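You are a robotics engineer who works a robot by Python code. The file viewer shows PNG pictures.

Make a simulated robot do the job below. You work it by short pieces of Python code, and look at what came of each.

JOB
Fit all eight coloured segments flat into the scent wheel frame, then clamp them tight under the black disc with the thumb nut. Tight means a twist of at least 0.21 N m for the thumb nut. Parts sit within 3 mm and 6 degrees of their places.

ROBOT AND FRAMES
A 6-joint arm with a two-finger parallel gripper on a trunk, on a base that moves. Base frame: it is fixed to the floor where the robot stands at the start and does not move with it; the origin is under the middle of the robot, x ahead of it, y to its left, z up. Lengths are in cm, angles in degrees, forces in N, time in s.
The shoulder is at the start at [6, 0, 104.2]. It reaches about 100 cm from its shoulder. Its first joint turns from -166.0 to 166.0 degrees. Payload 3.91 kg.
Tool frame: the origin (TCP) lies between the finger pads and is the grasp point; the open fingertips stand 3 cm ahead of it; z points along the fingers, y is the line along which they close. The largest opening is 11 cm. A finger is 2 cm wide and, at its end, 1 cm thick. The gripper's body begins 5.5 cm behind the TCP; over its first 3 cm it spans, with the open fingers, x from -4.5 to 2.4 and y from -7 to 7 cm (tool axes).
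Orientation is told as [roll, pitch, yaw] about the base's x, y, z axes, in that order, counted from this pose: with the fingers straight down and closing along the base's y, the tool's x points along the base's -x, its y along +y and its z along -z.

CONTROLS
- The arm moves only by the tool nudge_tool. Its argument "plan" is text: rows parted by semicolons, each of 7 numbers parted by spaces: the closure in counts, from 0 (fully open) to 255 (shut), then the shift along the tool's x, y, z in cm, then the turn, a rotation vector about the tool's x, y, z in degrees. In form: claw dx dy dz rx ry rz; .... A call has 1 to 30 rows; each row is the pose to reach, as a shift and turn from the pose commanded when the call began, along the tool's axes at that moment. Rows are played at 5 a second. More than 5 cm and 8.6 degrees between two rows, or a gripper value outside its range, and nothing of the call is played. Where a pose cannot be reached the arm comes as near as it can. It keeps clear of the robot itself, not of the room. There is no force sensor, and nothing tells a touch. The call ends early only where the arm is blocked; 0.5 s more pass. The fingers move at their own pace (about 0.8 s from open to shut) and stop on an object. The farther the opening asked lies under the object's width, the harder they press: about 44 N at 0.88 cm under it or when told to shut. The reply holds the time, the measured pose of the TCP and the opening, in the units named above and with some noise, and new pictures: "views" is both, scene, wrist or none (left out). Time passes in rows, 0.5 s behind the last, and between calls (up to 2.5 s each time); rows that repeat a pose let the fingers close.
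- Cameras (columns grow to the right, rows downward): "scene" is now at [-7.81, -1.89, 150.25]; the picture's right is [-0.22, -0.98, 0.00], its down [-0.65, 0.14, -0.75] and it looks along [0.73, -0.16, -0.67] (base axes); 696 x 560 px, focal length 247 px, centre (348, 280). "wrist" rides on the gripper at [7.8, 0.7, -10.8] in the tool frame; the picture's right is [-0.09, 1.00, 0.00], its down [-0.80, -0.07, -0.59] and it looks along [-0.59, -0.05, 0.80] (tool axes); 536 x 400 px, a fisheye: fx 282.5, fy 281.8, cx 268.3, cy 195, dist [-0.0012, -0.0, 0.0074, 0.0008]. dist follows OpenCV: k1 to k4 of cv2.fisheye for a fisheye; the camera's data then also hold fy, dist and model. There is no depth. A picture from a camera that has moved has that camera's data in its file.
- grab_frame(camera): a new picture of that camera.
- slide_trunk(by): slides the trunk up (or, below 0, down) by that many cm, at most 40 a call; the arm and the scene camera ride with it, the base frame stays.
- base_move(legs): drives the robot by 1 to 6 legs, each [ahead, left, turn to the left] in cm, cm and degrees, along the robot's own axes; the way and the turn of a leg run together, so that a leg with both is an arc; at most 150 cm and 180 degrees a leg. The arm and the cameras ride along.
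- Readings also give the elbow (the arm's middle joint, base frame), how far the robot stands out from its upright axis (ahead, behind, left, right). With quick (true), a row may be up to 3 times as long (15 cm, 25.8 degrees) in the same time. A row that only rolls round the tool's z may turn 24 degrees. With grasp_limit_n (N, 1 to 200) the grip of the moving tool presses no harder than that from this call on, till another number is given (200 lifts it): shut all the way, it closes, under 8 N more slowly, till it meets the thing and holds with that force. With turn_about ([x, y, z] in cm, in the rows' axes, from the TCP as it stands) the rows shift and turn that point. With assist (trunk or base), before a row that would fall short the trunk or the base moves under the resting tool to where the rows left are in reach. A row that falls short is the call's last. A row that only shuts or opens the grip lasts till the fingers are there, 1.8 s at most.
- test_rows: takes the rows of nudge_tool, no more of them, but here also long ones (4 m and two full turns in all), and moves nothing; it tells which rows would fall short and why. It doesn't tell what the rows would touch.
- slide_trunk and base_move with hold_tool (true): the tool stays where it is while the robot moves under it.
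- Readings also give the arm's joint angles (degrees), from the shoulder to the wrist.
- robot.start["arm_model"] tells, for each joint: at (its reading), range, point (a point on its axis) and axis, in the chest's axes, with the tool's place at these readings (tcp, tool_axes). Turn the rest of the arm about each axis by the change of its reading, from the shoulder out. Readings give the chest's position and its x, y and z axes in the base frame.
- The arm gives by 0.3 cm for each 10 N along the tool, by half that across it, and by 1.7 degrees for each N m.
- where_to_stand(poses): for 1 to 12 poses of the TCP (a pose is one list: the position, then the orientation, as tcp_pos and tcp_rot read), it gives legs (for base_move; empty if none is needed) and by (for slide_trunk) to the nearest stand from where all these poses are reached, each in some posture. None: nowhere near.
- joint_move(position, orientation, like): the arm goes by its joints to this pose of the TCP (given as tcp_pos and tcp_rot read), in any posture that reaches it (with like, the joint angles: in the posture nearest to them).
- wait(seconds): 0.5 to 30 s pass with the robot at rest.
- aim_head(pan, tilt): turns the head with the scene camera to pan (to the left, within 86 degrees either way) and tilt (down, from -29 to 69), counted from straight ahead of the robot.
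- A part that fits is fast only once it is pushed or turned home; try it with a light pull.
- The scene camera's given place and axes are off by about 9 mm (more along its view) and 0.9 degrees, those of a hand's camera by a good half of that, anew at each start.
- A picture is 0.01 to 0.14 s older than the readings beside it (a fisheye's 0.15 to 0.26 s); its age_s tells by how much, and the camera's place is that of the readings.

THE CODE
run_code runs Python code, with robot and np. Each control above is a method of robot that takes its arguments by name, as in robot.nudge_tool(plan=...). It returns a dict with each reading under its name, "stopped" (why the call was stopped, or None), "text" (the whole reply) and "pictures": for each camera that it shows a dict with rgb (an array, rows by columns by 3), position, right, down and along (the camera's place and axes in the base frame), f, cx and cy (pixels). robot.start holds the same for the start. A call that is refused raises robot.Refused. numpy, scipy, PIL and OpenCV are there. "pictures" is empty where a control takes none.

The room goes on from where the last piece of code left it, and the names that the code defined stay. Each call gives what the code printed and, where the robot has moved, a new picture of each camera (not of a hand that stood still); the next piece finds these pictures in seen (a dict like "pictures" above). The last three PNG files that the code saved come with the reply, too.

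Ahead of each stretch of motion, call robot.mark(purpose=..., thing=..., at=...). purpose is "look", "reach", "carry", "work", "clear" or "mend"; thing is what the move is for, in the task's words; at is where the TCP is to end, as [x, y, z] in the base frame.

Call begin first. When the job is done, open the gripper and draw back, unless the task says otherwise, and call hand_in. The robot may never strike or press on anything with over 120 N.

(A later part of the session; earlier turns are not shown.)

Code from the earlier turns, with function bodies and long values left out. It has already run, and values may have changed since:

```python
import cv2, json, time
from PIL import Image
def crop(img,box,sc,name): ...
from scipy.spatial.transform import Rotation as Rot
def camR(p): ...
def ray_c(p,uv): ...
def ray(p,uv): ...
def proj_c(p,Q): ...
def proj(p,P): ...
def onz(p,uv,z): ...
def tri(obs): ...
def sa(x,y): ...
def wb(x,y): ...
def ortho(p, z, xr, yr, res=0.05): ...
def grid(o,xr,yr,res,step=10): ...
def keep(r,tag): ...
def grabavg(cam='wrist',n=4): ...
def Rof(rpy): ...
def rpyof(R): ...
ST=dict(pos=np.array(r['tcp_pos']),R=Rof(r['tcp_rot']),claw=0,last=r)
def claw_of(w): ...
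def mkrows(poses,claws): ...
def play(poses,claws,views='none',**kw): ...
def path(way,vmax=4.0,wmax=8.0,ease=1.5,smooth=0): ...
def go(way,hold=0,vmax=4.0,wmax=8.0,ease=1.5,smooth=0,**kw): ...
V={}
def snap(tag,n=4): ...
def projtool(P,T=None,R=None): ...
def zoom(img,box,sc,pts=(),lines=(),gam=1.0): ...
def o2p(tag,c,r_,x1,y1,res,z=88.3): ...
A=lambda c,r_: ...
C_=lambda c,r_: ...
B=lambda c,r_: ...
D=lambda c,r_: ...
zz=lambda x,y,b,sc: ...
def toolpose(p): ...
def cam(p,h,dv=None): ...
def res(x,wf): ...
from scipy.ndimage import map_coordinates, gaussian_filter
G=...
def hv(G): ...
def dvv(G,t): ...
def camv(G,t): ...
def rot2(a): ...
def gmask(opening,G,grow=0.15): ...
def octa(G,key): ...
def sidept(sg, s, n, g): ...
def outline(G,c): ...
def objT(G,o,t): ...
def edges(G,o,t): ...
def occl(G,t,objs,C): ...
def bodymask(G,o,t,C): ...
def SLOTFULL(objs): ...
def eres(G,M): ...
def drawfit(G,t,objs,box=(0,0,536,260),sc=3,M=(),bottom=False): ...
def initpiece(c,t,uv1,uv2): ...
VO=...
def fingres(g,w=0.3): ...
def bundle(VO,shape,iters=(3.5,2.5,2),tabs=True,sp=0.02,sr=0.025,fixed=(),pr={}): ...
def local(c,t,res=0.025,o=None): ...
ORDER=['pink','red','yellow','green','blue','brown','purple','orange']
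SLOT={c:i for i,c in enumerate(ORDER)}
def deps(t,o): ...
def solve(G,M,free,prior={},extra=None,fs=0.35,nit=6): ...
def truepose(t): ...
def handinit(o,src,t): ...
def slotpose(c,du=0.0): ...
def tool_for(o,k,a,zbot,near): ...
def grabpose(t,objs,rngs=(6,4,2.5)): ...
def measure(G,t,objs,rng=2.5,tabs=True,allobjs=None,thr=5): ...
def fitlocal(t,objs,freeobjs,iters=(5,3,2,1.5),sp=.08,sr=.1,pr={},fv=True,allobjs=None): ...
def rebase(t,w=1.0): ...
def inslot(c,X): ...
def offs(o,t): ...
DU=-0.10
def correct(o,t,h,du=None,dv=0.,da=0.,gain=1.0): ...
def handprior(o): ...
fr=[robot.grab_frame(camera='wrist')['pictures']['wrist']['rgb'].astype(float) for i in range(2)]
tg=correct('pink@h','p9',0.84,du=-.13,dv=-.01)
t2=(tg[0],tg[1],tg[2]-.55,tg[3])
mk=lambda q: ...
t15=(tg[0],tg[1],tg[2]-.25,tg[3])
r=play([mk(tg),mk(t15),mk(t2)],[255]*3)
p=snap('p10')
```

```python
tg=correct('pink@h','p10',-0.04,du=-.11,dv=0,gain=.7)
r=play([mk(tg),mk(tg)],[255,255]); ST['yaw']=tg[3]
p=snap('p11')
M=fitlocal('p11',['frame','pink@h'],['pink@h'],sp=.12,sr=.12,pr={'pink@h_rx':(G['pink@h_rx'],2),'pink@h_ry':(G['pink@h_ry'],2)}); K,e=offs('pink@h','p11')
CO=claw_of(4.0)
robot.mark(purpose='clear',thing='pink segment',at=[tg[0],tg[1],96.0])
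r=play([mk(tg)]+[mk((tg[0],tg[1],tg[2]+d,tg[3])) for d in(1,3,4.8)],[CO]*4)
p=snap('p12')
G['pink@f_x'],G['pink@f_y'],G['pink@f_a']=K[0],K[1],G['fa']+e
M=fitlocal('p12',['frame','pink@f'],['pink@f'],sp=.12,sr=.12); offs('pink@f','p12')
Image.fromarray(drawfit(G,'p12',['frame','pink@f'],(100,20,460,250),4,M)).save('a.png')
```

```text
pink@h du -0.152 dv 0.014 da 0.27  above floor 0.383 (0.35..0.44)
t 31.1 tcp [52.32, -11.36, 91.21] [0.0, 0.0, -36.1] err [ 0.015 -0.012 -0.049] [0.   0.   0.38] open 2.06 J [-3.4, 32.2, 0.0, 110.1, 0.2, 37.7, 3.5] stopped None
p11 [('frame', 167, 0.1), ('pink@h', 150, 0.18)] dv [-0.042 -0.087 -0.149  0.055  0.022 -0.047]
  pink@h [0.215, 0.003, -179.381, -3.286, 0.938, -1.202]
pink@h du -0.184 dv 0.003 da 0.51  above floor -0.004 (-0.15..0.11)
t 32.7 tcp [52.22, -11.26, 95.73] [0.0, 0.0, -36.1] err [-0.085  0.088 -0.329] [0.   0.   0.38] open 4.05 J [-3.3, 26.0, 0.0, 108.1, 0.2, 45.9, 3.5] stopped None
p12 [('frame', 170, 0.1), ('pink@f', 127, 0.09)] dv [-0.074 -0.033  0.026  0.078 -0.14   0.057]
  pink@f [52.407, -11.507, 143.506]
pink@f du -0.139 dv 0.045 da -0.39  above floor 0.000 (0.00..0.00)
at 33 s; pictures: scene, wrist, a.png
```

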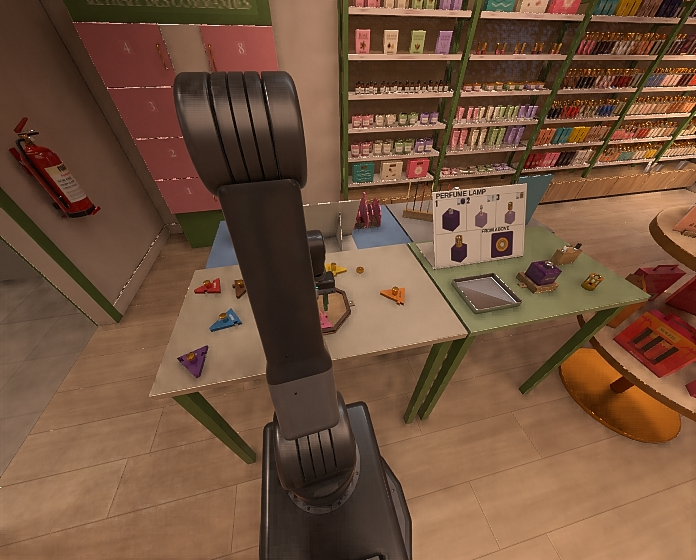

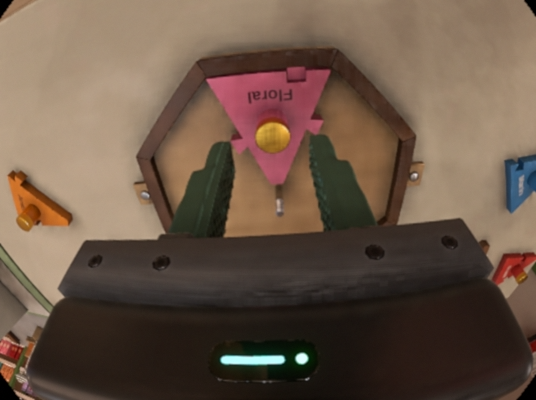

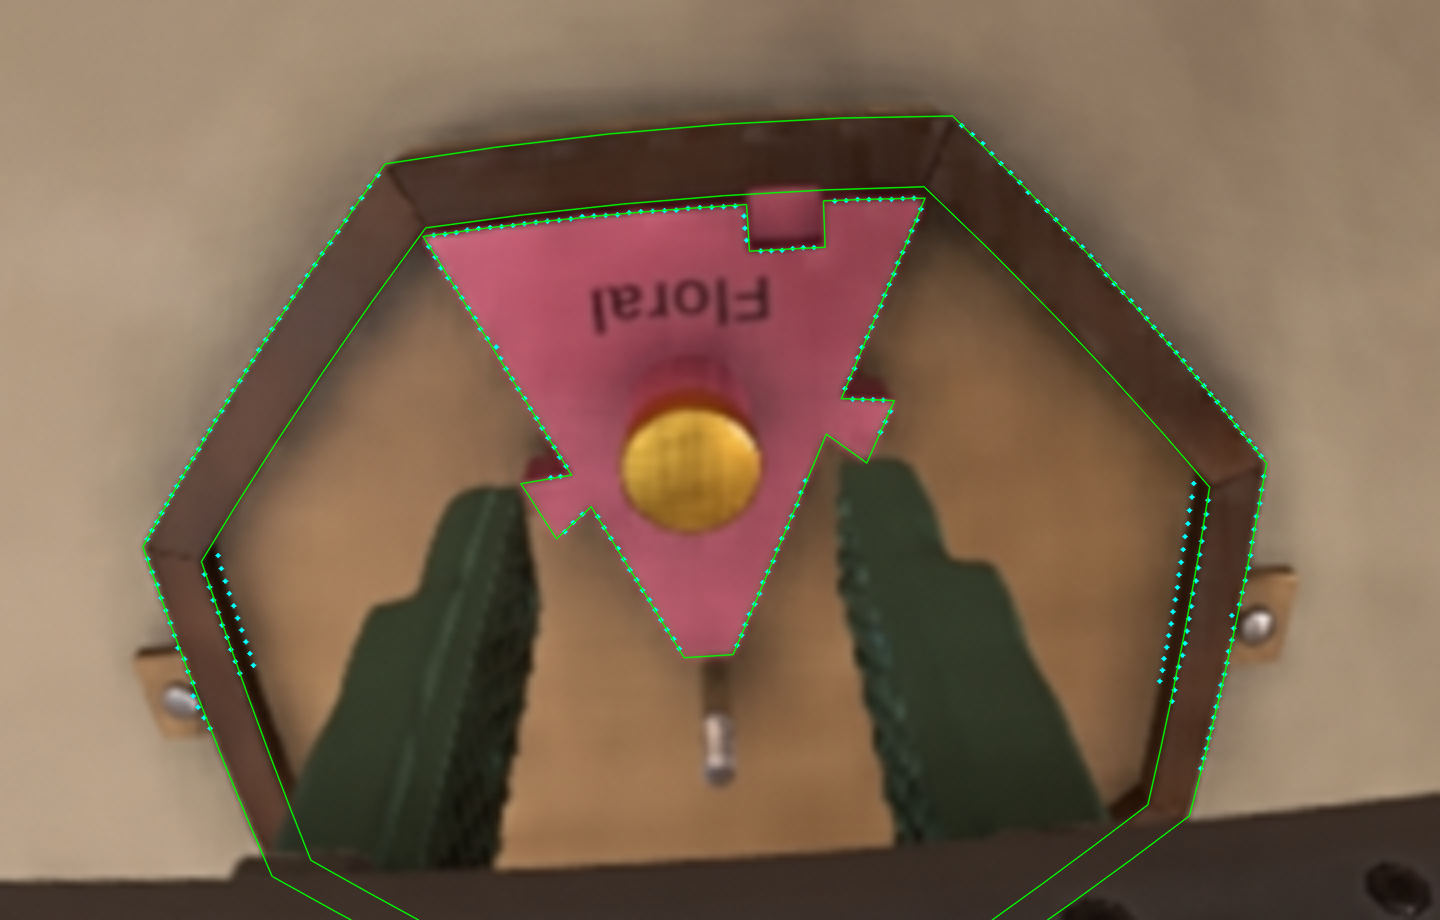

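```python
def approach(c,yaw,via=(),z=94.0):
    robot.mark(purpose='reach',thing=c+' segment',at=[G[c+'_x'],G[c+'_y'],round(G['zt']+G['th']+3.2,2)])
    return go(list(via)+[(G[c+'_x'],G[c+'_y'],z,yaw,CO)],smooth=1.5,hold=1,ease=2,wmax=8.4)
ST['pos']=ST['pos']+np.array([0,0,-.1])
r=approach('red',65,via=[(G['red_x']-3,G['red_y']-1,96.5,58)])
p=snap('r1')
M=fitlocal('r1',['red','brown'],['red','brown'])
Image.fromarray(drawfit(G,'r1',['red','brown','blue'],(100,0,460,250),4,M)).save('a.png')
```

```text
t 36.8 tcp [94.7, 4.61, 94.11] [0.2, 0.1, 65.3] err [-0.254  0.302  0.11 ] [-0.01  0.22  0.3 ] open 4.05 J [-33.6, 63.6, 0.0, 39.6, 0.0, 76.9, -67.4] stopped None
r1 [('red', 180, 0.08)] dv [-0.     0.    -0.031 -0.045  0.027 -0.   ]
  red [94.983, 4.792, -114.802]
  brown [85.956, -3.928, -48.859]
at 37 s; pictures: scene, wrist, a.png
```

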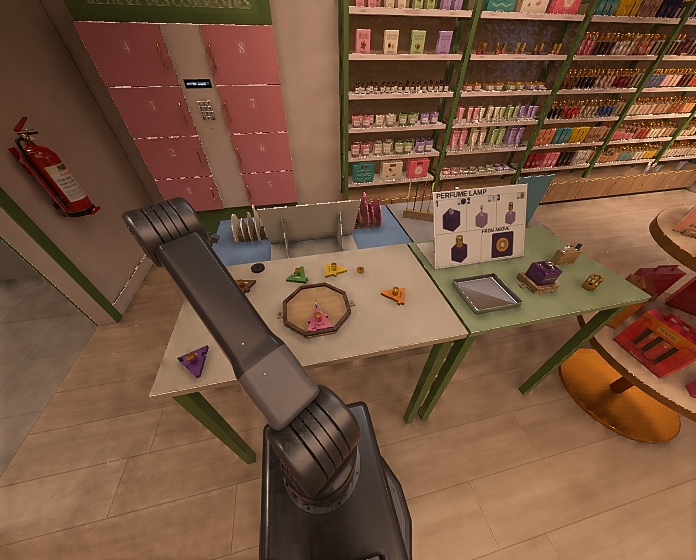

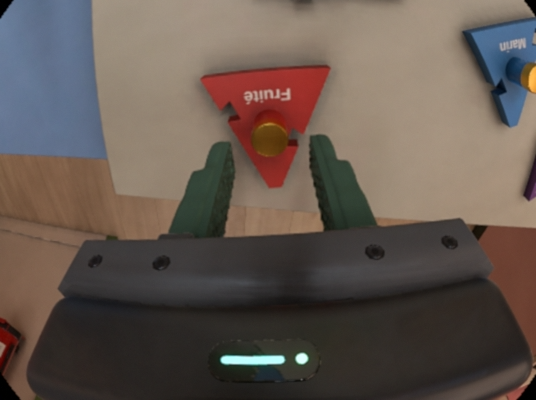

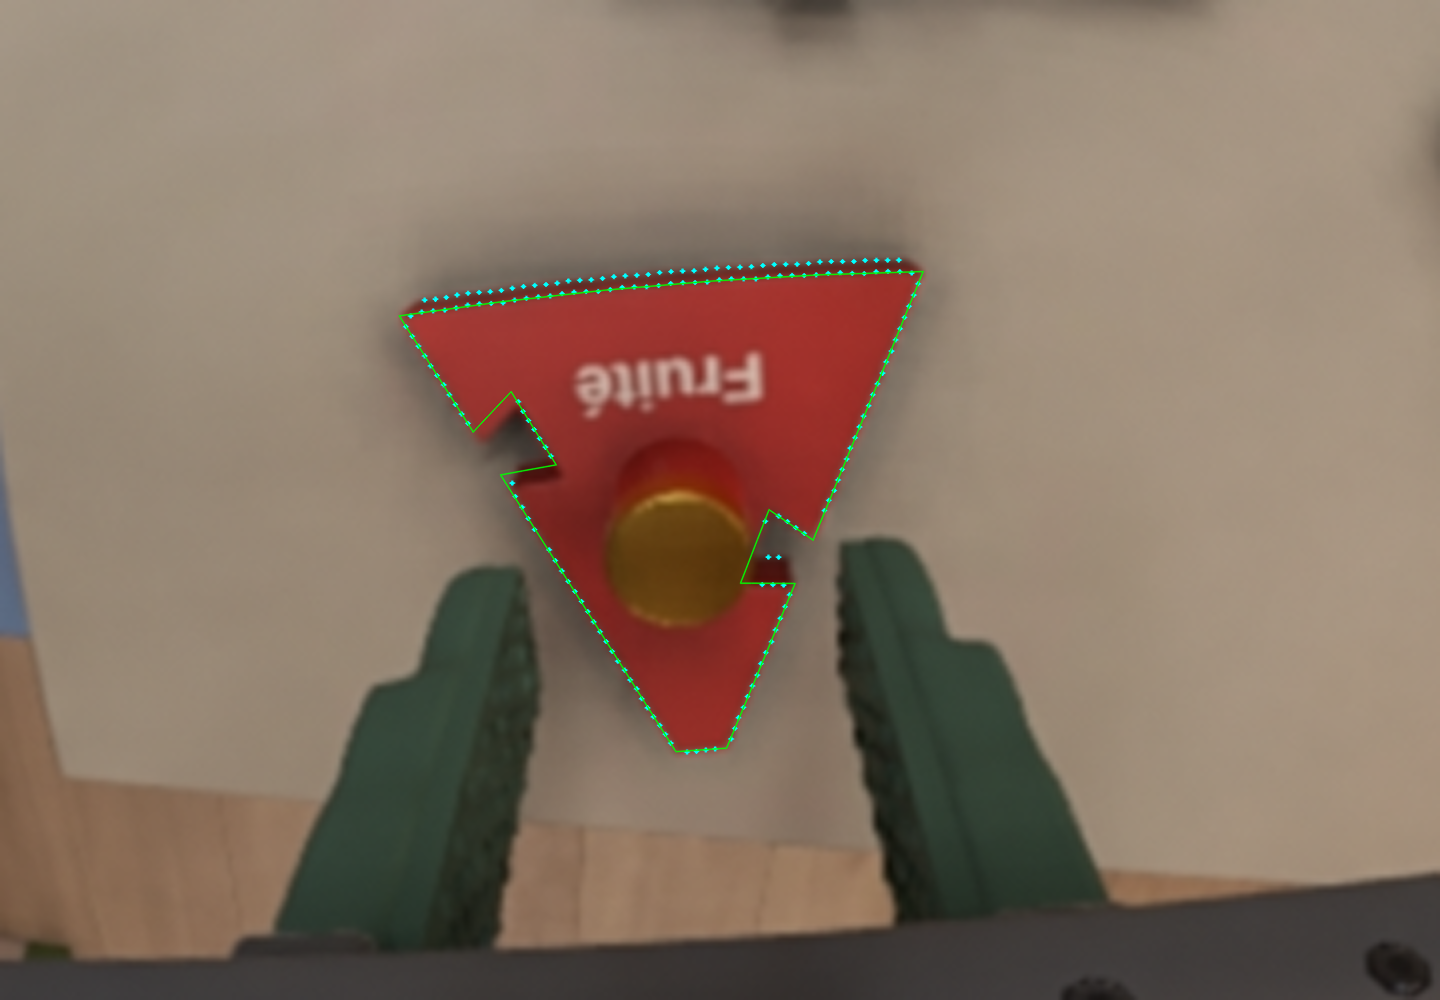

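```python
G.update(s1=7.85,s5=7.85,s3=9.05,s4=5.45)
G['red_y']-=.2
M=fitlocal('r1',['red','blue'],[],iters=(7,4,2.5))
VO['r1']=['red','blue']; VO['p12']=['frame','pink@f','orange','blue']; VO['p9']=['frame','orange']
SHAPE=['ain','aout','zrim','zfl','zt','th','a','u0','s0','s1','s2','s3','s4','s6','s7','tw0','tw1','tl','nw0','nw1','nl','knl']
VO['p9']=['frame','pink@h']; handinit('pink@h','pink@3','p5')
G['pink@f_dz']=0
t0=time.time()
M=bundle(VO,SHAPE+['pink@f_dz'],iters=(2.5,1.5,1.5),sp=.08,sr=.1,pr={'pink@h_z':(-3.294,.1)}); print(time.time()-t0)
offs('pink@f','p12')
for c in ORDER: print(c,[round(G[c+k],2) for k in('_x','_y','_a')])
```

```text
r1 [('red', 191, 0.24), ('blue', 113, 0.32)] dv [-0.056 -0.18   0.003 -0.319 -0.263  0.445]
pink@h [ 0.199 -0.013 -3.323] -179.8363285490251 -0.1812019341193732 0.04566338995357126
n 4010 mad 0.08 fing [-0.391  0.1    0.772  0.402 -0.91   0.621 -0.971  2.457]
{'hx': (-0.685, 0.039), 'hy': (-0.218, 0.036), 'hz': (0.51, 0.04), 'hrx': (0.211, 0.046), 'hry': (0.053, 0.06), 'hrz': (-0.213, 0.086), 'fx': (57.483, 0.043), 'fy': (-15.071, 0.043), 'fa': (144.032, 0.085), 'fw': (0.967, 0.029), 'ain': (9.999, 0.014), 'aout': (11.203, 0.016), 'zrim': (87.594, 0.052), 'zfl': (86.827, 0.053), 'zt': (85.779, 0.052), 'th': (1.111, 0.006), 'a': (10.022, 0.015), 'u0': (1.286, 0.01), 's0': (5.45, 0.011), 's1': (7.845, 0.017), 's2': (6.638, 0.033), 's3': (9.026, 0.032), 's4': (5.42, 0.026), 's6': (9.059, 0.033), 's7': (6.656, 0.012), 'tw0': (0.359, 0.015), 'tw1': (0.638, 0.015), 'tl': (0.894, 0.007), 'nw0': (0.441, 0.01), 'nw1': (0.728, 0.011), 'nl': (0.899, 0.006), 'knl': (0.796, 0.004), 'pink@f_dz': (0.01, 0.033)}
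w1 [-0.124  0.003  0.191  0.131 -0.016 -0.129]
w2 [ 0.037  0.205  0.106 -0.12   0.056  0.36 ]
w3 [ 0.009 -0.1   -0.088  0.062  0.043 -0.131]
p1 [-0.068 -0.085 -0.085 -0.015 -0.025  0.02 ]
p2 [ 0.092  0.012 -0.038 -0.017  0.029 -0.048]
p3 [ 0.174 -0.015 -0.102  0.04  -0.093 -0.015]
p4 [ 0.102 -0.015  0.038 -0.012 -0.016 -0.034]
p5 [-0.041  0.028 -0.027 -0.037  0.061  0.012]
p7 [-0.113  0.195  0.029 -0.016  0.04   0.019]
r1 [-0.008 -0.208 -0.052 -0.1   -0.043  0.035]
p12 [-0.071  0.012  0.03   0.046 -0.136  0.049]
p9 [ 0.011 -0.032 -0.002  0.05   0.066 -0.089]
35.72392272949219
pink@f du -0.132 dv 0.043 da -0.41  above floor 0.010 (0.01..0.01)
pink [51.51, -47.4, 99.38]
red [94.94, 4.52, -114.63]
yellow [67.19, -33.88, 43.05]
green [75.45, -22.28, 123.31]
blue [75.47, 8.41, -96.29]
brown [85.94, -3.75, -48.78]
purple [68.55, 21.66, -15.92]
orange [41.05, -38.53, -150.78]
at 37 s; pictures: none, as the robot has not moved
```

```python
def grasp(c,t,others=(),yaw=None):
    rebase(t,.7)
    yaw=ST['yaw'] if yaw is None else yaw
    tgt=(G[c+'_x'],G[c+'_y'],G['zt']+G['th']+3.25,yaw)
    P,C,y=path([tgt],vmax=2.0); P+=[P[-1]]*2; C+=[C[-1],255]
    r=play(P,C); ST['yaw']=y
    tg=c+'_g'; snap(tg)
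    for k in('_x','_y','_a'): G[c+'@t'+k]=G[c+k]
    M=fitlocal(tg,[c+'@t']+list(others),[c+'@t'])
    handinit(c+'@h',c+'@t',tg)
    assert 1.8<r['opening']<2.3
    return M
def carry(c,near,h=1.55,via=(),wmax=8.4):
    k,a=slotpose(c,-.1); tg=tool_for(c+'@h',k,a,G['zfl']+h,near); print('hover',np.round(tg,2))
    robot.mark(purpose='carry',thing=c+' segment',at=[round(float(v),2) for v in(tg[0],tg[1],tg[2]-h)])
    x,y,z=ST['pos']; yw=ST['yaw']; d=np.array(tg[:2])-[x,y]; d/=np.linalg.norm(d); dy=tg[3]-yw; e=np.sign(dy)*min(abs(dy)*.1,8)
    way=[(x,y,z+1.2,yw),(x+.7*d[0],y+.7*d[1],z+4.4,yw),(x+5*d[0],y+5*d[1],96.0,yw+e)]+list(via)+[(tg[0]-1.5*d[0],tg[1]-1.5*d[1],96.0,tg[3]),(tg[0],tg[1],94.9,tg[3]),tg]
    P,C,y=path(way,3.2,wmax,2.5,1); P+=[P[-1]]*2; C+=[255]*2
    assert len(P)<=30,len(P)
    r=play(P,C); ST['yaw']=y; return r
PLACED=['pink@f']
def look(c,tag,refit=False,freen=()):
    snap(tag); o=c+'@h'
    M=fitlocal(tag,['frame']+PLACED,list(freen),sp=.12,sr=.12,allobjs=['frame']+PLACED+[o])
    Mh=measure(G,tag,[o],1.5); e=eres(G,Mh)
    print(' hand residual',len(e[0]),np.median(np.abs(e[0])).round(2)) if e else print(' NO HAND EDGES')
    offs(o,tag); return M+Mh
M=grasp('red','r1',['blue'])
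r=carry('red',9)
M=look('red','r2')
Image.fromarray(drawfit(G,'r2',['frame','red@h']+PLACED,(100,30,460,250),4,M)).save('a.png')
```

```text
rebase [-0.009  0.36   0.071] [-0.128  0.159  0.216]
t 38.8 tcp [94.97, 4.46, 90.13] [0.2, 0.1, 65.3] err [ 0.034 -0.061 -0.009] [-0.01  0.22  0.3 ] open 2.04 J [-33.4, 66.5, 0.0, 40.1, 0.0, 73.6, -67.6] stopped None
red_g [('red@t', 167, 0.08), ('blue', 63, 0.16)] dv [-0.055 -0.238 -0.083 -0.071  0.03   0.116]
  red@t [95.163, 4.426, -114.829]
red@h [ 0.098  0.    -3.379] 179.85388175534337 -0.2997510426630336 -0.1843231477478802
hover [ 51.15 -16.08  92.87   9.18]
t 44.1 tcp [51.3, -16.16, 92.73] [-0.1, 0.0, 9.4] err [ 0.155 -0.081 -0.136] [-0.1  -0.02  0.22] open 2.04 J [3.2, 32.2, 0.0, 105.1, -0.1, 42.6, -48.4] stopped None
r2 [('frame', 236, 0.13), ('pink@f', 52, 0.08)] dv [-0.079 -0.094 -0.129 -0.141  0.558  0.031]
 hand residual 166 0.14
red@h du -0.185 dv 0.245 da 0.18  above floor 1.557 (1.51..1.61)
at 44 s; pictures: scene, wrist, a.png
```

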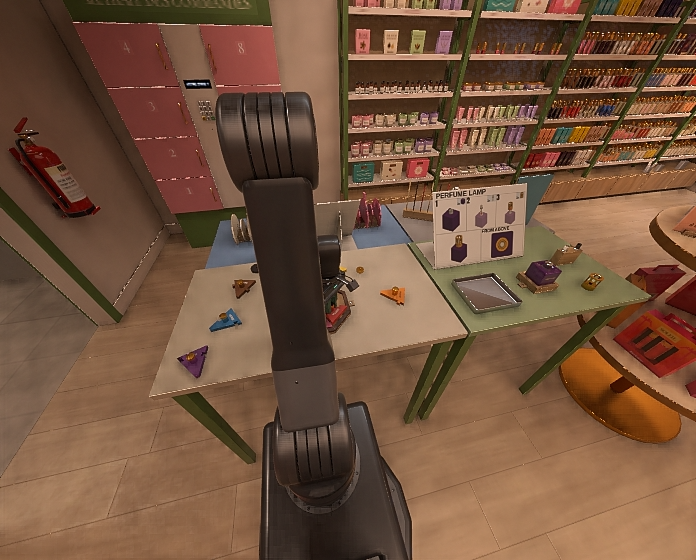

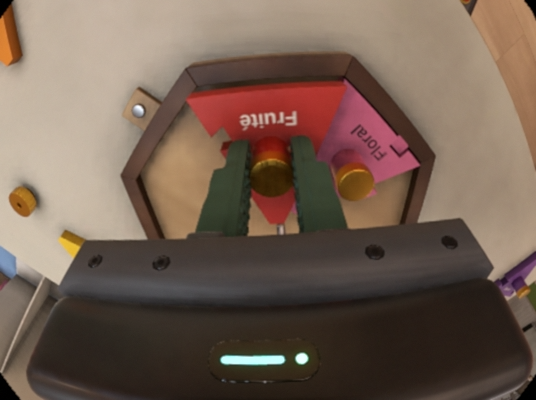

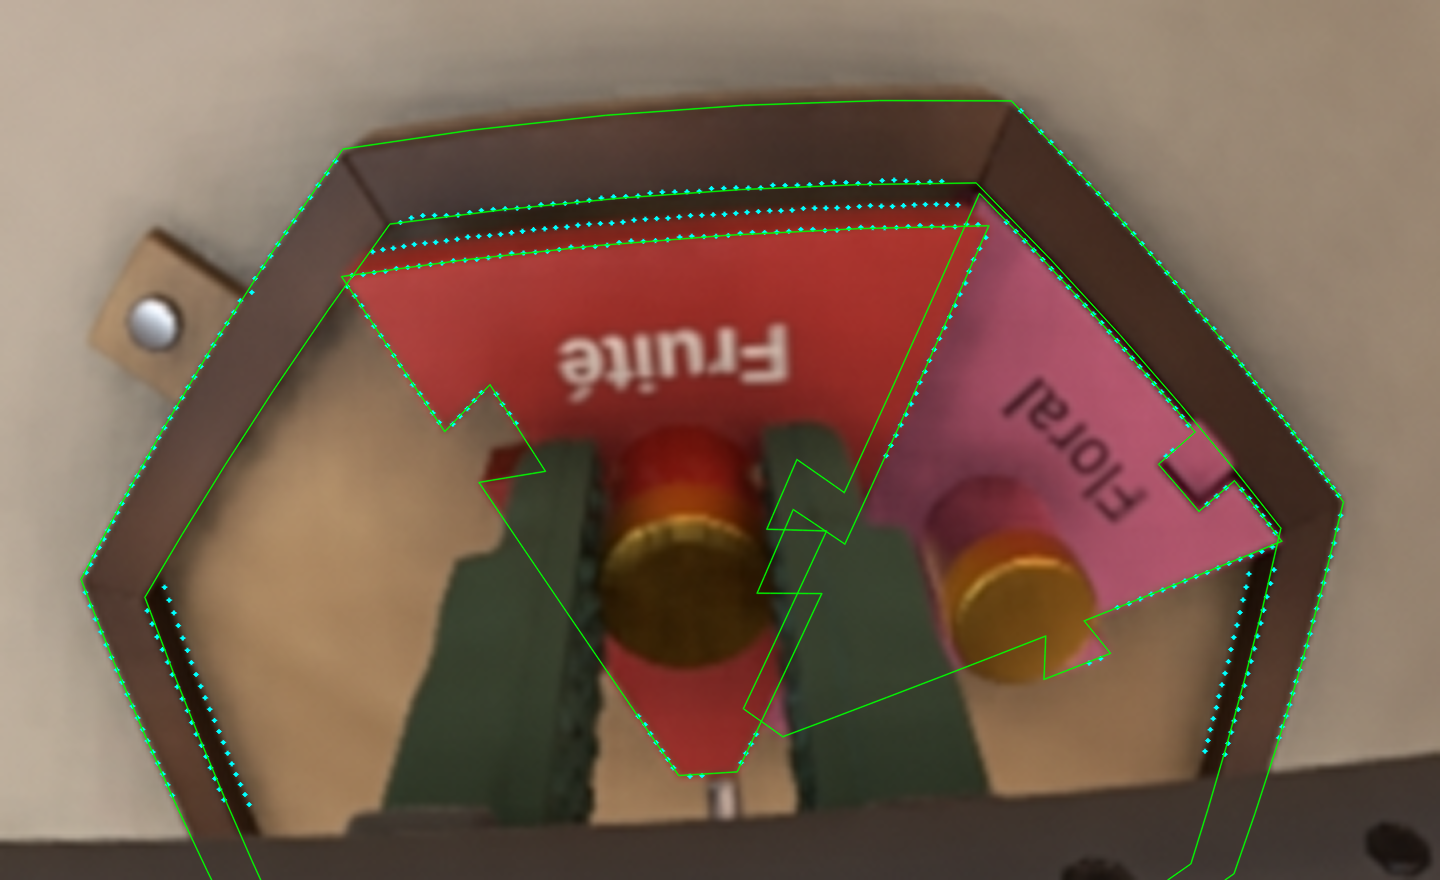

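```python
from scipy.optimize import minimize
def poly(c,x,y,a):
    L,_=outline(G,c); return (L-[G['uk'],0])@rot2(a).T+[x,y]
def sdist(Pts,L):
    A=L[:-1]; E=L[1:]-A; W=Pts[:,None]-A[None]; t=np.clip((W*E).sum(2)/(E*E).sum(1),0,1)
    d=np.linalg.norm(W-t[...,None]*E,axis=2).min(1)
    y=Pts[:,1:2]; cr=((A[:,1]>y)!=(L[1:,1]>y))&(Pts[:,0:1]<A[:,0]+(y-A[:,1])*E[:,0]/(E[:,1]+1e-12))
    return np.where(cr.sum(1)%2==1,-d,d)
def gaps(c,q,placed=None):
    a=G['fa']+45*SLOT[c]; k=np.array([G['fx'],G['fy']])+rot2(a)@np.array([G['uk']+q[0],q[1]]); L=poly(c,k[0],k[1],a+q[2]); out=[]
    for j in(-1,0,1):
        n=rot2(a+45*j)[:,0]; out.append(G['ain']-(L[:-1]-[G['fx'],G['fy']])@n)
    for o in (PLACED if placed is None else placed):
        c2=o.split('@')[0]
        if (SLOT[c2]-SLOT[c])%8 in(1,7):
            L2=poly(c2,G[o+'_x'],G[o+'_y'],G[o+'_a']); out+=[sdist(L[:-1],L2),sdist(L2[:-1],L)]
    return np.concatenate(out)
def best(c,placed=None):
    f=lambda q:np.log(np.exp(-gaps(c,q,placed)/.015).sum())*.015+.15*((q[0]-DU)**2+q[1]**2)+.002*q[2]**2
    s_=minimize(f,[DU,0,0],method='Nelder-Mead',options=dict(xatol=1e-3,fatol=1e-5,initial_simplex=np.array([DU,0,0])+np.vstack([np.zeros(3),np.diag([.05,.05,.4])])))
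    print('best',c,s_.x,'min gap %.3f'%gaps(c,s_.x,placed).min()); return s_.x
q=best('red')
for t,o,S in M:
    e=eres(G,[(t,o,S)])[0]/S[:,3]
    print(o,[(int(i),int(l),int(((S[:,0]==i)&(S[:,2]==l)).sum()),round(float(np.median(e[(S[:,0]==i)&(S[:,2]==l)])),2)) for i,l in sorted(set(zip(S[:,0],S[:,2])))])
```

```text
best red [-0.086  0.073 -0.268] min gap 0.023
frame [(0, 0, 43, 0.06), (2, 0, 41, 0.15), (3, 0, 18, 0.0), (7, 0, 19, 0.01), (9, 0, 46, 0.37), (11, 0, 17, 0.34), (11, 1, 20, 0.05), (15, 0, 16, 0.38), (15, 1, 16, -0.11)]
pink@f [(2, 0, 2, -0.3), (4, 0, 15, -0.13), (5, 0, 6, -0.07), (6, 0, 3, -0.06), (8, 0, 2, 0.26), (9, 0, 24, 0.03)]
red@h [(0, 0, 4, -0.01), (4, 0, 21, -0.25), (5, 0, 54, 0.02), (5, 1, 54, -0.23), (6, 0, 15, 0.03), (7, 0, 5, -0.09), (8, 0, 4, 0.12), (10, 0, 7, 0.1), (11, 0, 2, -0.36)]
at 44 s; pictures: none, as the robot has not moved
```

```python
def step(c,t,h,q,gain=1.0,hold=1):
    tg=correct(c+'@h',t,h,q[0],q[1],q[2],gain)
    r=play([mk(tg)]*(1+hold),[255]*(1+hold)); ST['yaw']=tg[3]; return tg
step('red','r2',1.27,q,.85)
M=look('red','r3')
```

```text
red@h du -0.185 dv 0.245 da 0.18  above floor 1.557 (1.51..1.61)
t 44.7 tcp [51.03, -16.07, 92.44] [0.0, 0.1, 9.0] err [-0.009 -0.123 -0.14 ] [-0.02  0.1   0.21] open 2.04 J [3.3, 32.5, 0.0, 105.5, -0.1, 42.0, -47.9] stopped None
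r3 [('frame', 183, 0.07), ('pink@f', 52, 0.08)] dv [ 0.011  0.015  0.005  0.138  0.161 -0.043]
 hand residual 168 0.14
red@h du -0.027 dv 0.111 da -0.37  above floor 1.314 (1.30..1.34)
at 45 s; pictures: scene, wrist
```

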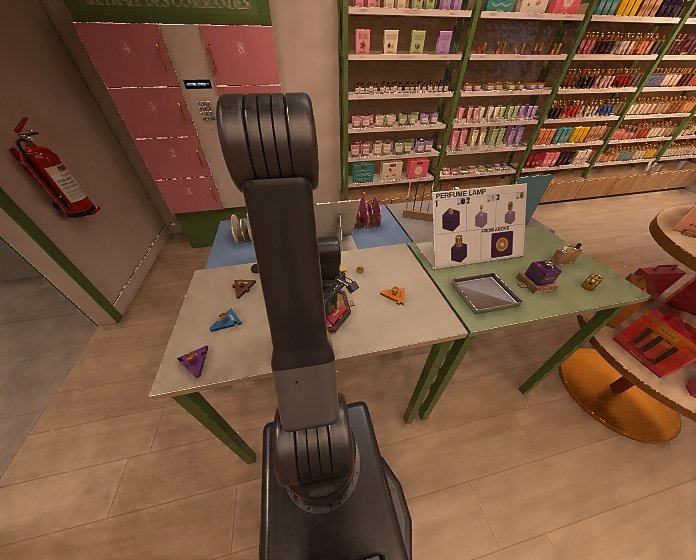

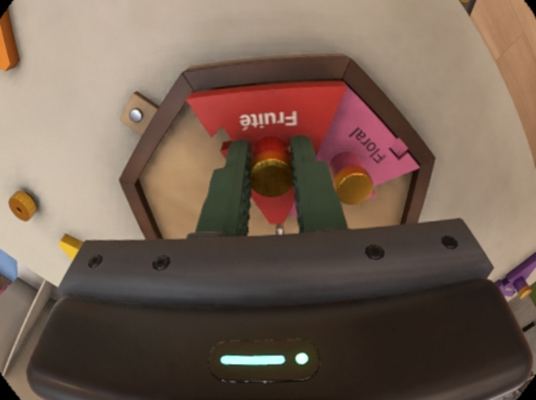

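```python
def lower(c,t,hs,q,gain=.8):
    tg=correct(c+'@h',t,0,q[0],q[1],q[2],gain)
    P=[mk((tg[0],tg[1],tg[2]+h,tg[3])) for h in hs]
    r=play(P,[255]*len(P)); ST['yaw']=tg[3]; return tg
lower('red','r3',[1.25,1.0,.8],q)
M=look('red','r4')
Image.fromarray(drawfit(G,'r4',['frame','red@h']+PLACED,(160,40,440,240),5,M)).save('a.png')
```

```text
red@h du -0.027 dv 0.111 da -0.37  above floor 1.314 (1.30..1.34)
t 45.8 tcp [51.06, -16.16, 92.13] [-0.1, 0.1, 9.0] err [-0.021 -0.25   0.065] [-0.11  0.08  0.12] open 2.04 J [3.3, 33.1, 0.0, 105.7, -0.2, 41.1, -47.9] stopped None
r4 [('frame', 172, 0.07), ('pink@f', 25, 0.15)] dv [-0.035 -0.022 -0.076 -0.021  0.117 -0.053]
 hand residual 168 0.09
red@h du 0.014 dv 0.086 da -0.40  above floor 0.793 (0.77..0.82)
at 46 s; pictures: scene, wrist, a.png
```

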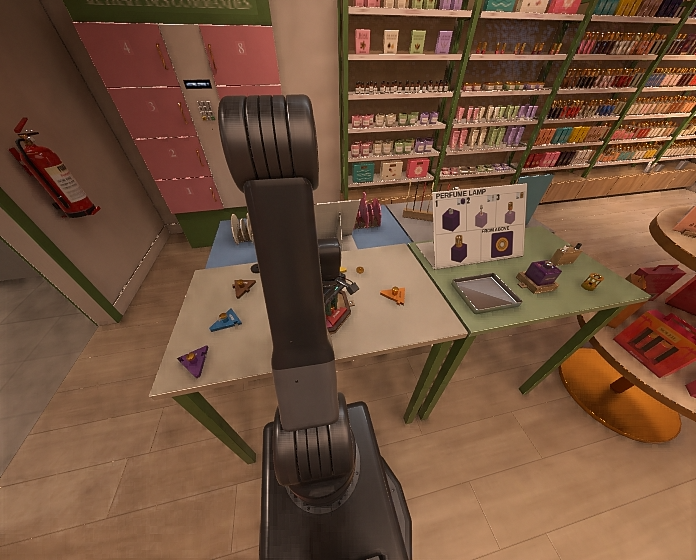

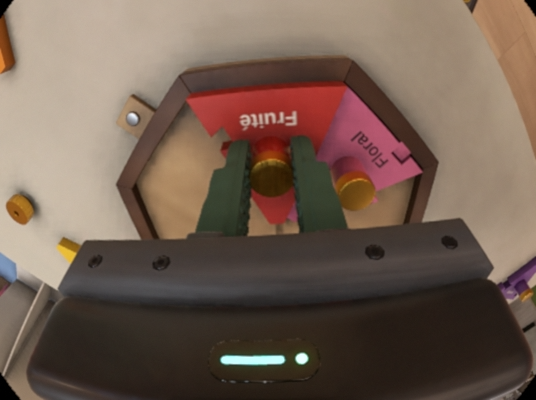

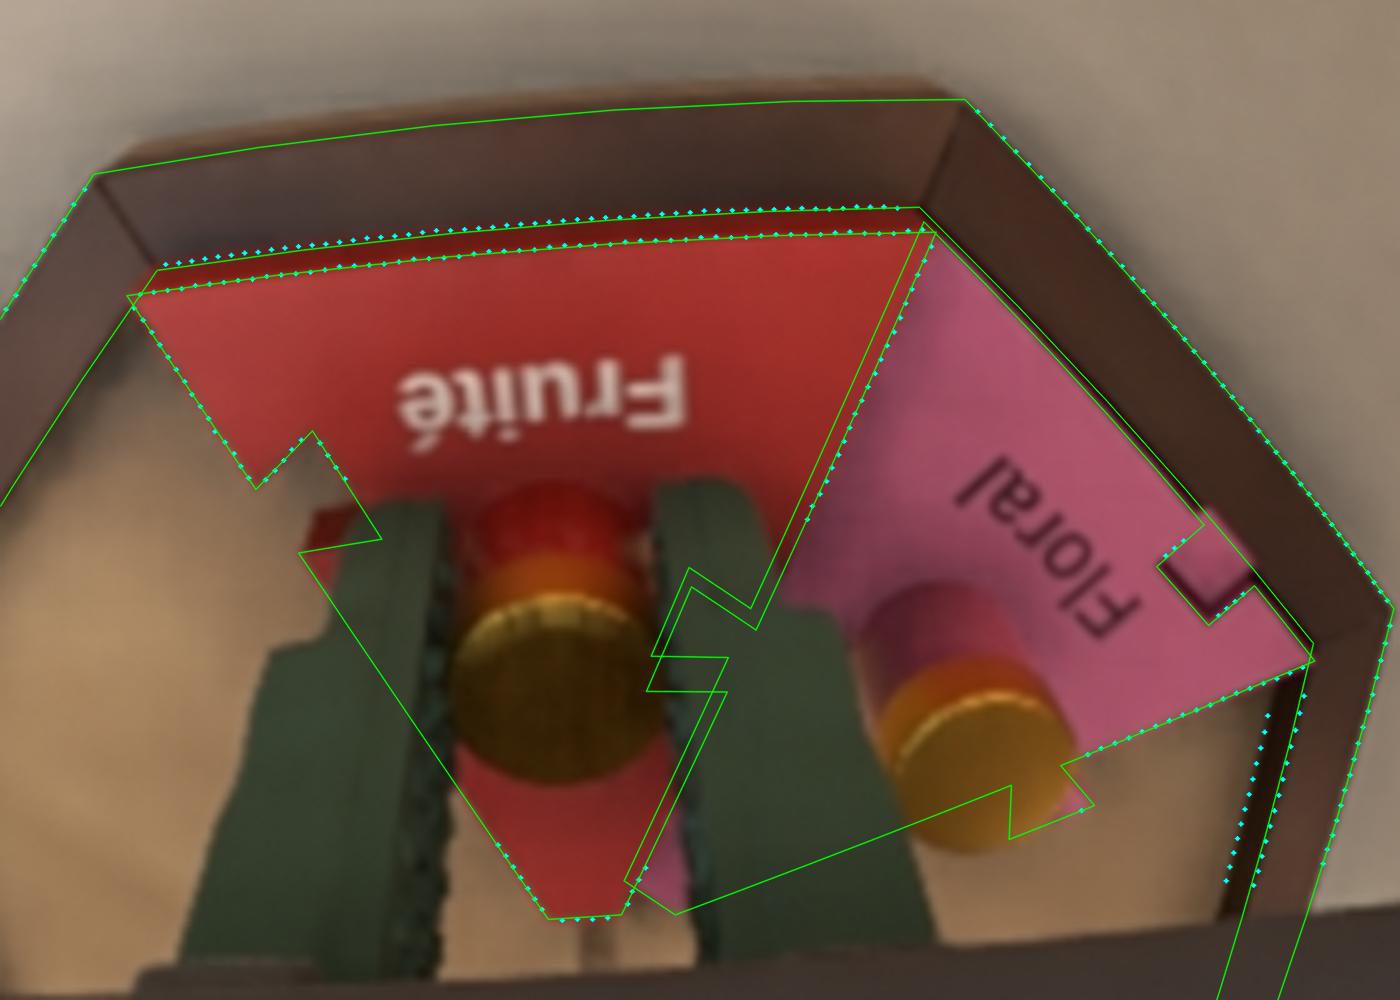

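```python
old={k:G[k] for k in('pink@f_x','pink@f_y','pink@f_a')}
M=fitlocal('r4',['frame']+PLACED,['pink@f'],sp=.12,sr=.12,allobjs=['frame','red@h']+PLACED); offs('pink@f','r4'); offs('red@h','r4')
G.update(old)
Image.fromarray(np.vstack([zoom(V[t]['rgb'],(300,50,440,130),9,gam=.7) for t in('r3','r4')])).save('a.png')
```

```text
r4 [('frame', 173, 0.07), ('pink@f', 25, 0.08)] dv [-0.045 -0.027 -0.089 -0.016  0.027 -0.012]
  pink@f [52.372, -11.496, 143.234]
pink@f du -0.184 dv 0.109 da -0.80  above floor 0.010 (0.01..0.01)
red@h du 0.017 dv 0.090 da -0.36  above floor 0.781 (0.75..0.80)
at 46 s; pictures: a.png
```

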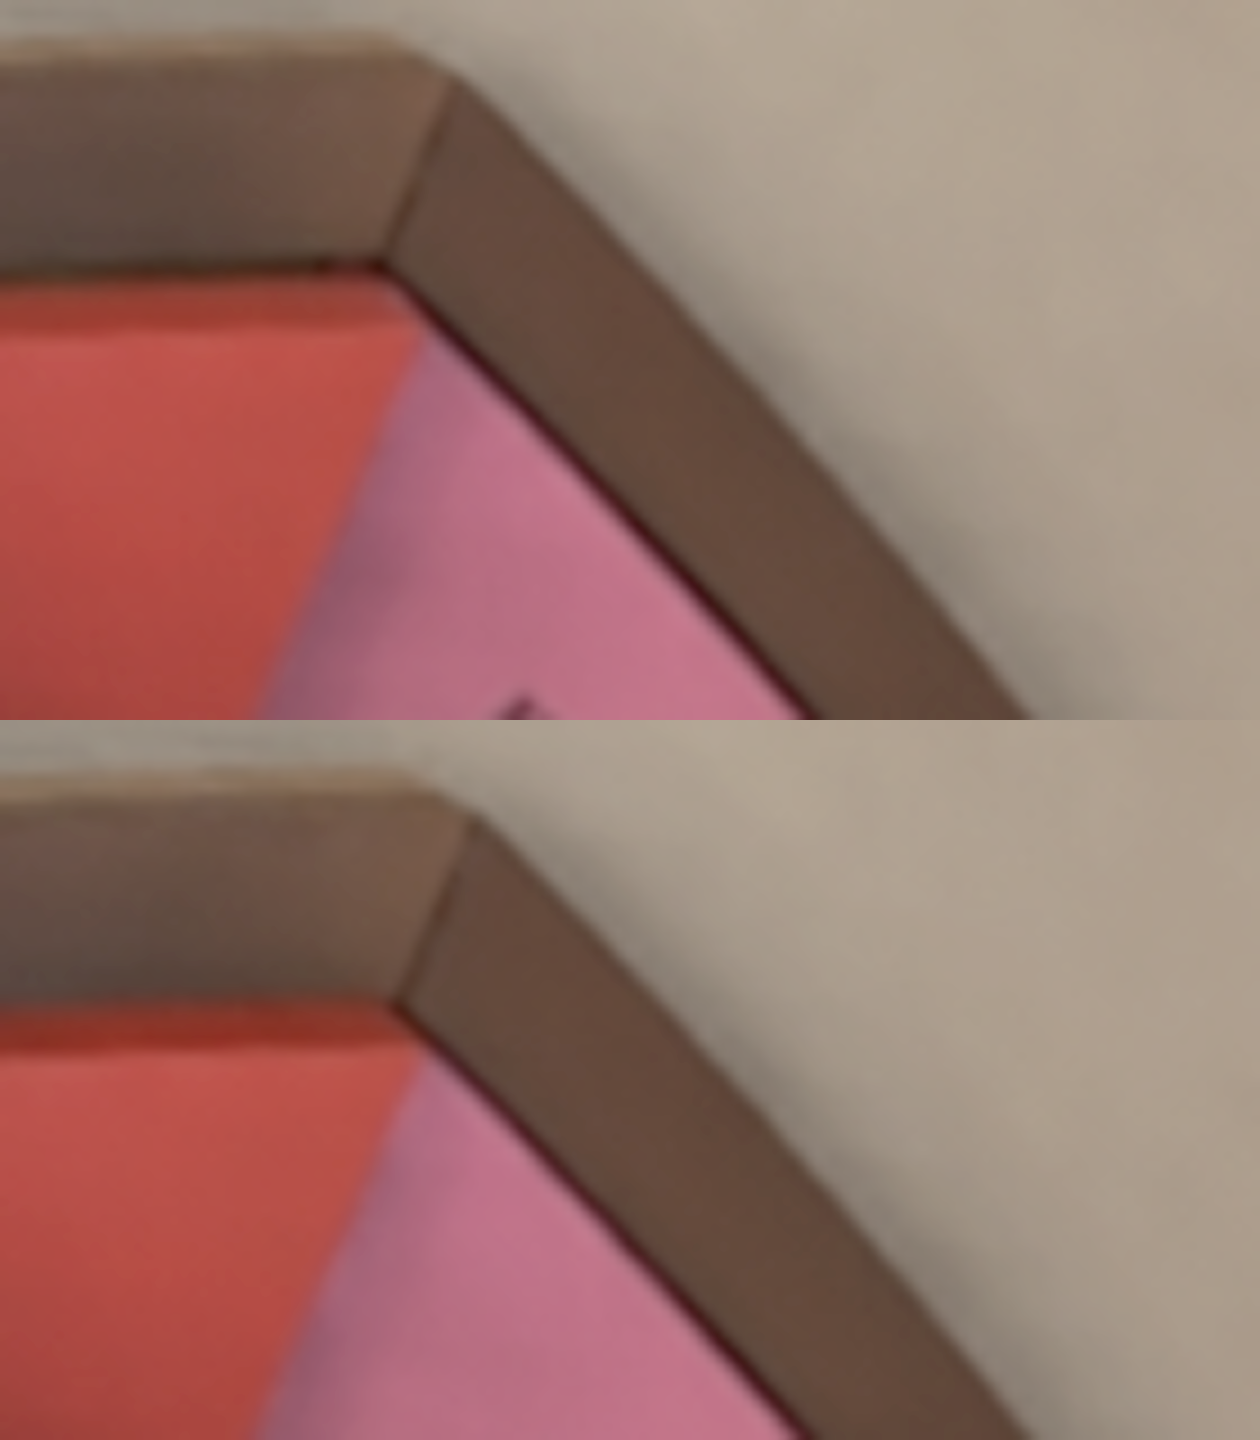

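```python
import inspect
def measure(G,t,objs,rng=2.5,tabs=True,allobjs=None,thr=5):
    p=V[t]; C=camv(G,t); allobjs=allobjs or objs
    if 'f32' not in p: p['f32']=gaussian_filter(p['rgb'].astype(np.float32),(0.5,0.5,0))
    im=p['f32']; m0=gmask(p.get('opening',11.0),G)|occl(G,t,allobjs,C)
    out=[]; coarse=rng>2.6; bm={}
    def BM(o):
        if o not in bm: bm[o]=bodymask(G,o,t,C)
        return bm[o]
    for o in objs:
        m=m0.copy()
        for o2 in allobjs:
            if '@h' in o2 and o2!=o: m|=BM(o2)
            if o=='frame' and '@f' in o2: m|=BM(o2)
        full=SLOTFULL(allobjs)
        A,B,dn,kinds=edges(G,o,t); S=[]
        for i,(a,b,d,k) in enumerate(zip(A,B,dn,kinds)):
            if k=='t' and (not tabs or coarse): continue
            Lg=np.linalg.norm(b-a); e=(b-a)/Lg; nrm=np.cross(e,-d/np.linalg.norm(d))
            pl=np.linalg.norm(proj(C,a)-proj(C,b))
            if pl<7 or pl>1000: continue
            mg=2.8/pl; fs=np.linspace(mg,1-mg,max(1,int(pl/3)))
            for f in fs:
                X=a+f*(b-a); facing=nrm@(C['position']-X)>0
                if k=='fi' and i==8 and abs((0.5-f)*Lg-G['kv'])<1.2: continue
                u=proj(C,np.array([X,X+.01*e,X+d,X+.01*nrm])); tg=u[1]-u[0]; tg/=np.linalg.norm(tg); n=np.array([-tg[1],tg[0]])
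                if n@(u[3]-u[0])<0: n=-n
                wall=abs((u[2]-u[0])@n)
                if k=='fo' and facing: continue
                infr=('@f' in o) or (k=='fi' and (i-8) in full) or ('@h' in o and 'frame' in allobjs and (X+d)[2]<G['zfl']+G['th']+.1)
                if not facing: lv=[(0,1.0,0)]
                elif '@f' in o and k=='o': lv=[(0,.7,-1)]
                elif wall>(2.0 if coarse else 3.0): lv=[(0,.7,-1)]+([] if infr else [(1,.7,0 if '@h' in o else 1)])
                else: continue
                for l,w,pol in lv:
                    q=u[0] if l==0 else u[2]
                    if not(3<q[0]<532 and 3<q[1]<396): continue
                    rg=min(rng,wall*.5) if (facing and (pol==0 or '@h' in o)) else rng
                    S.append((i,f,l,w,q[0],q[1],n[0],n[1],rg,pol))
        if not S: continue
        S=np.array(S); ds=np.arange(-rng-1,rng+1.01,.25); q=S[:,4:6].copy(); n=S[:,6:8]; tg=np.c_[n[:,1],-n[:,0]]
        prof=0
        for j in(-1,0,1):
            U=q[:,None]+ds[None,:,None]*n[:,None]+j*tg[:,None]
            prof=prof+np.stack([map_coordinates(im[...,c],[U[...,1],U[...,0]],order=3,mode='nearest') for c in range(3)],-1)/3
        U=q[:,None]+np.array([-1.5,0,1.5])[None,:,None]*n[:,None]
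        bad=map_coordinates(m,[U[...,1],U[...,0]],order=0,mode='nearest').any(1)
        dg=np.gradient(prof,.25,axis=1); gr=np.linalg.norm(dg,axis=2); lum=dg.sum(2)
        for j in range(len(S)):
            if bad[j]: continue
            g_=gr[j]; pk=[k for k in range(1,len(ds)-1) if g_[k]>=g_[k-1] and g_[k]>g_[k+1] and abs(ds[k])<=S[j,8] and g_[k]>thr and lum[j,k]*S[j,9]>=0]
            if not pk: continue
            k=max(pk,key=lambda k:g_[k]*np.exp(-.5*(ds[k]/S[j,8])**2)); d=ds[k]+.25*.5*(g_[k-1]-g_[k+1])/(g_[k-1]-2*g_[k]+g_[k+1])
            S[j,4:6]+=d*n[j]; S[j,8]=-1
        S=S[S[:,8]<0]
        if len(S): out.append((t,o,S))
    return out
def look(c,tag,freen=(),new=True):
    if new: snap(tag)
    o=c+'@h'; al=['frame']+PLACED+[o]
    pr={n+k:(G[n+k],sd/.3) for n in freen for k,sd in(('_x',.04),('_y',.04),('_a',.4))}
    M=fitlocal(tag,['frame']+PLACED,list(freen),sp=.12,sr=.12,allobjs=al,pr=pr)
    Mh=measure(G,tag,[o],2.5,allobjs=al); e=eres(G,Mh)
    print(' hand residual',len(e[0]),np.median(np.abs(e[0])).round(2)) if e else print(' NO HAND EDGES')
    for n in freen: offs(n,tag)
    offs(o,tag); return M+Mh
M=look('red','r4',['pink@f'],new=False)
lower('red','r4',[.8,.55,.25,0.0],(-.11,.05,-.2),gain=1.0)
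M=look('red','r5',['pink@f'])
Image.fromarray(drawfit(G,'r5',['frame','red@h']+PLACED,(160,40,440,240),5,M)).save('a.png')
```

```text
r4 [('frame', 172, 0.07), ('pink@f', 55, 0.06)] dv [-0.042 -0.026 -0.087 -0.027  0.059 -0.014]
  pink@f [52.337, -11.422, 143.487]
 hand residual 108 0.11
pink@f du -0.111 dv 0.070 da -0.54  above floor 0.010 (0.01..0.01)
red@h du 0.016 dv 0.090 da -0.36  above floor 0.783 (0.76..0.81)
red@h du 0.016 dv 0.090 da -0.36  above floor 0.783 (0.76..0.81)
t 46.9 tcp [51.29, -15.99, 91.34] [0.0, 0.1, 9.0] err [ 0.091 -0.139  0.058] [-0.02  0.1  -0.04] open 2.04 J [3.2, 34.1, 0.0, 105.9, -0.1, 39.9, -47.8] stopped None
r5 [('frame', 163, 0.08), ('pink@f', 57, 0.06)] dv [-0.073  0.011 -0.018  0.008  0.02  -0.066]
  pink@f [52.353, -11.356, 143.756]
 hand residual 110 0.1
pink@f du -0.086 dv 0.007 da -0.28  above floor 0.010 (0.01..0.01)
red@h du -0.082 dv -0.011 da -0.32  above floor 0.022 (0.00..0.04)
at 47 s; pictures: scene, wrist, a.png
```

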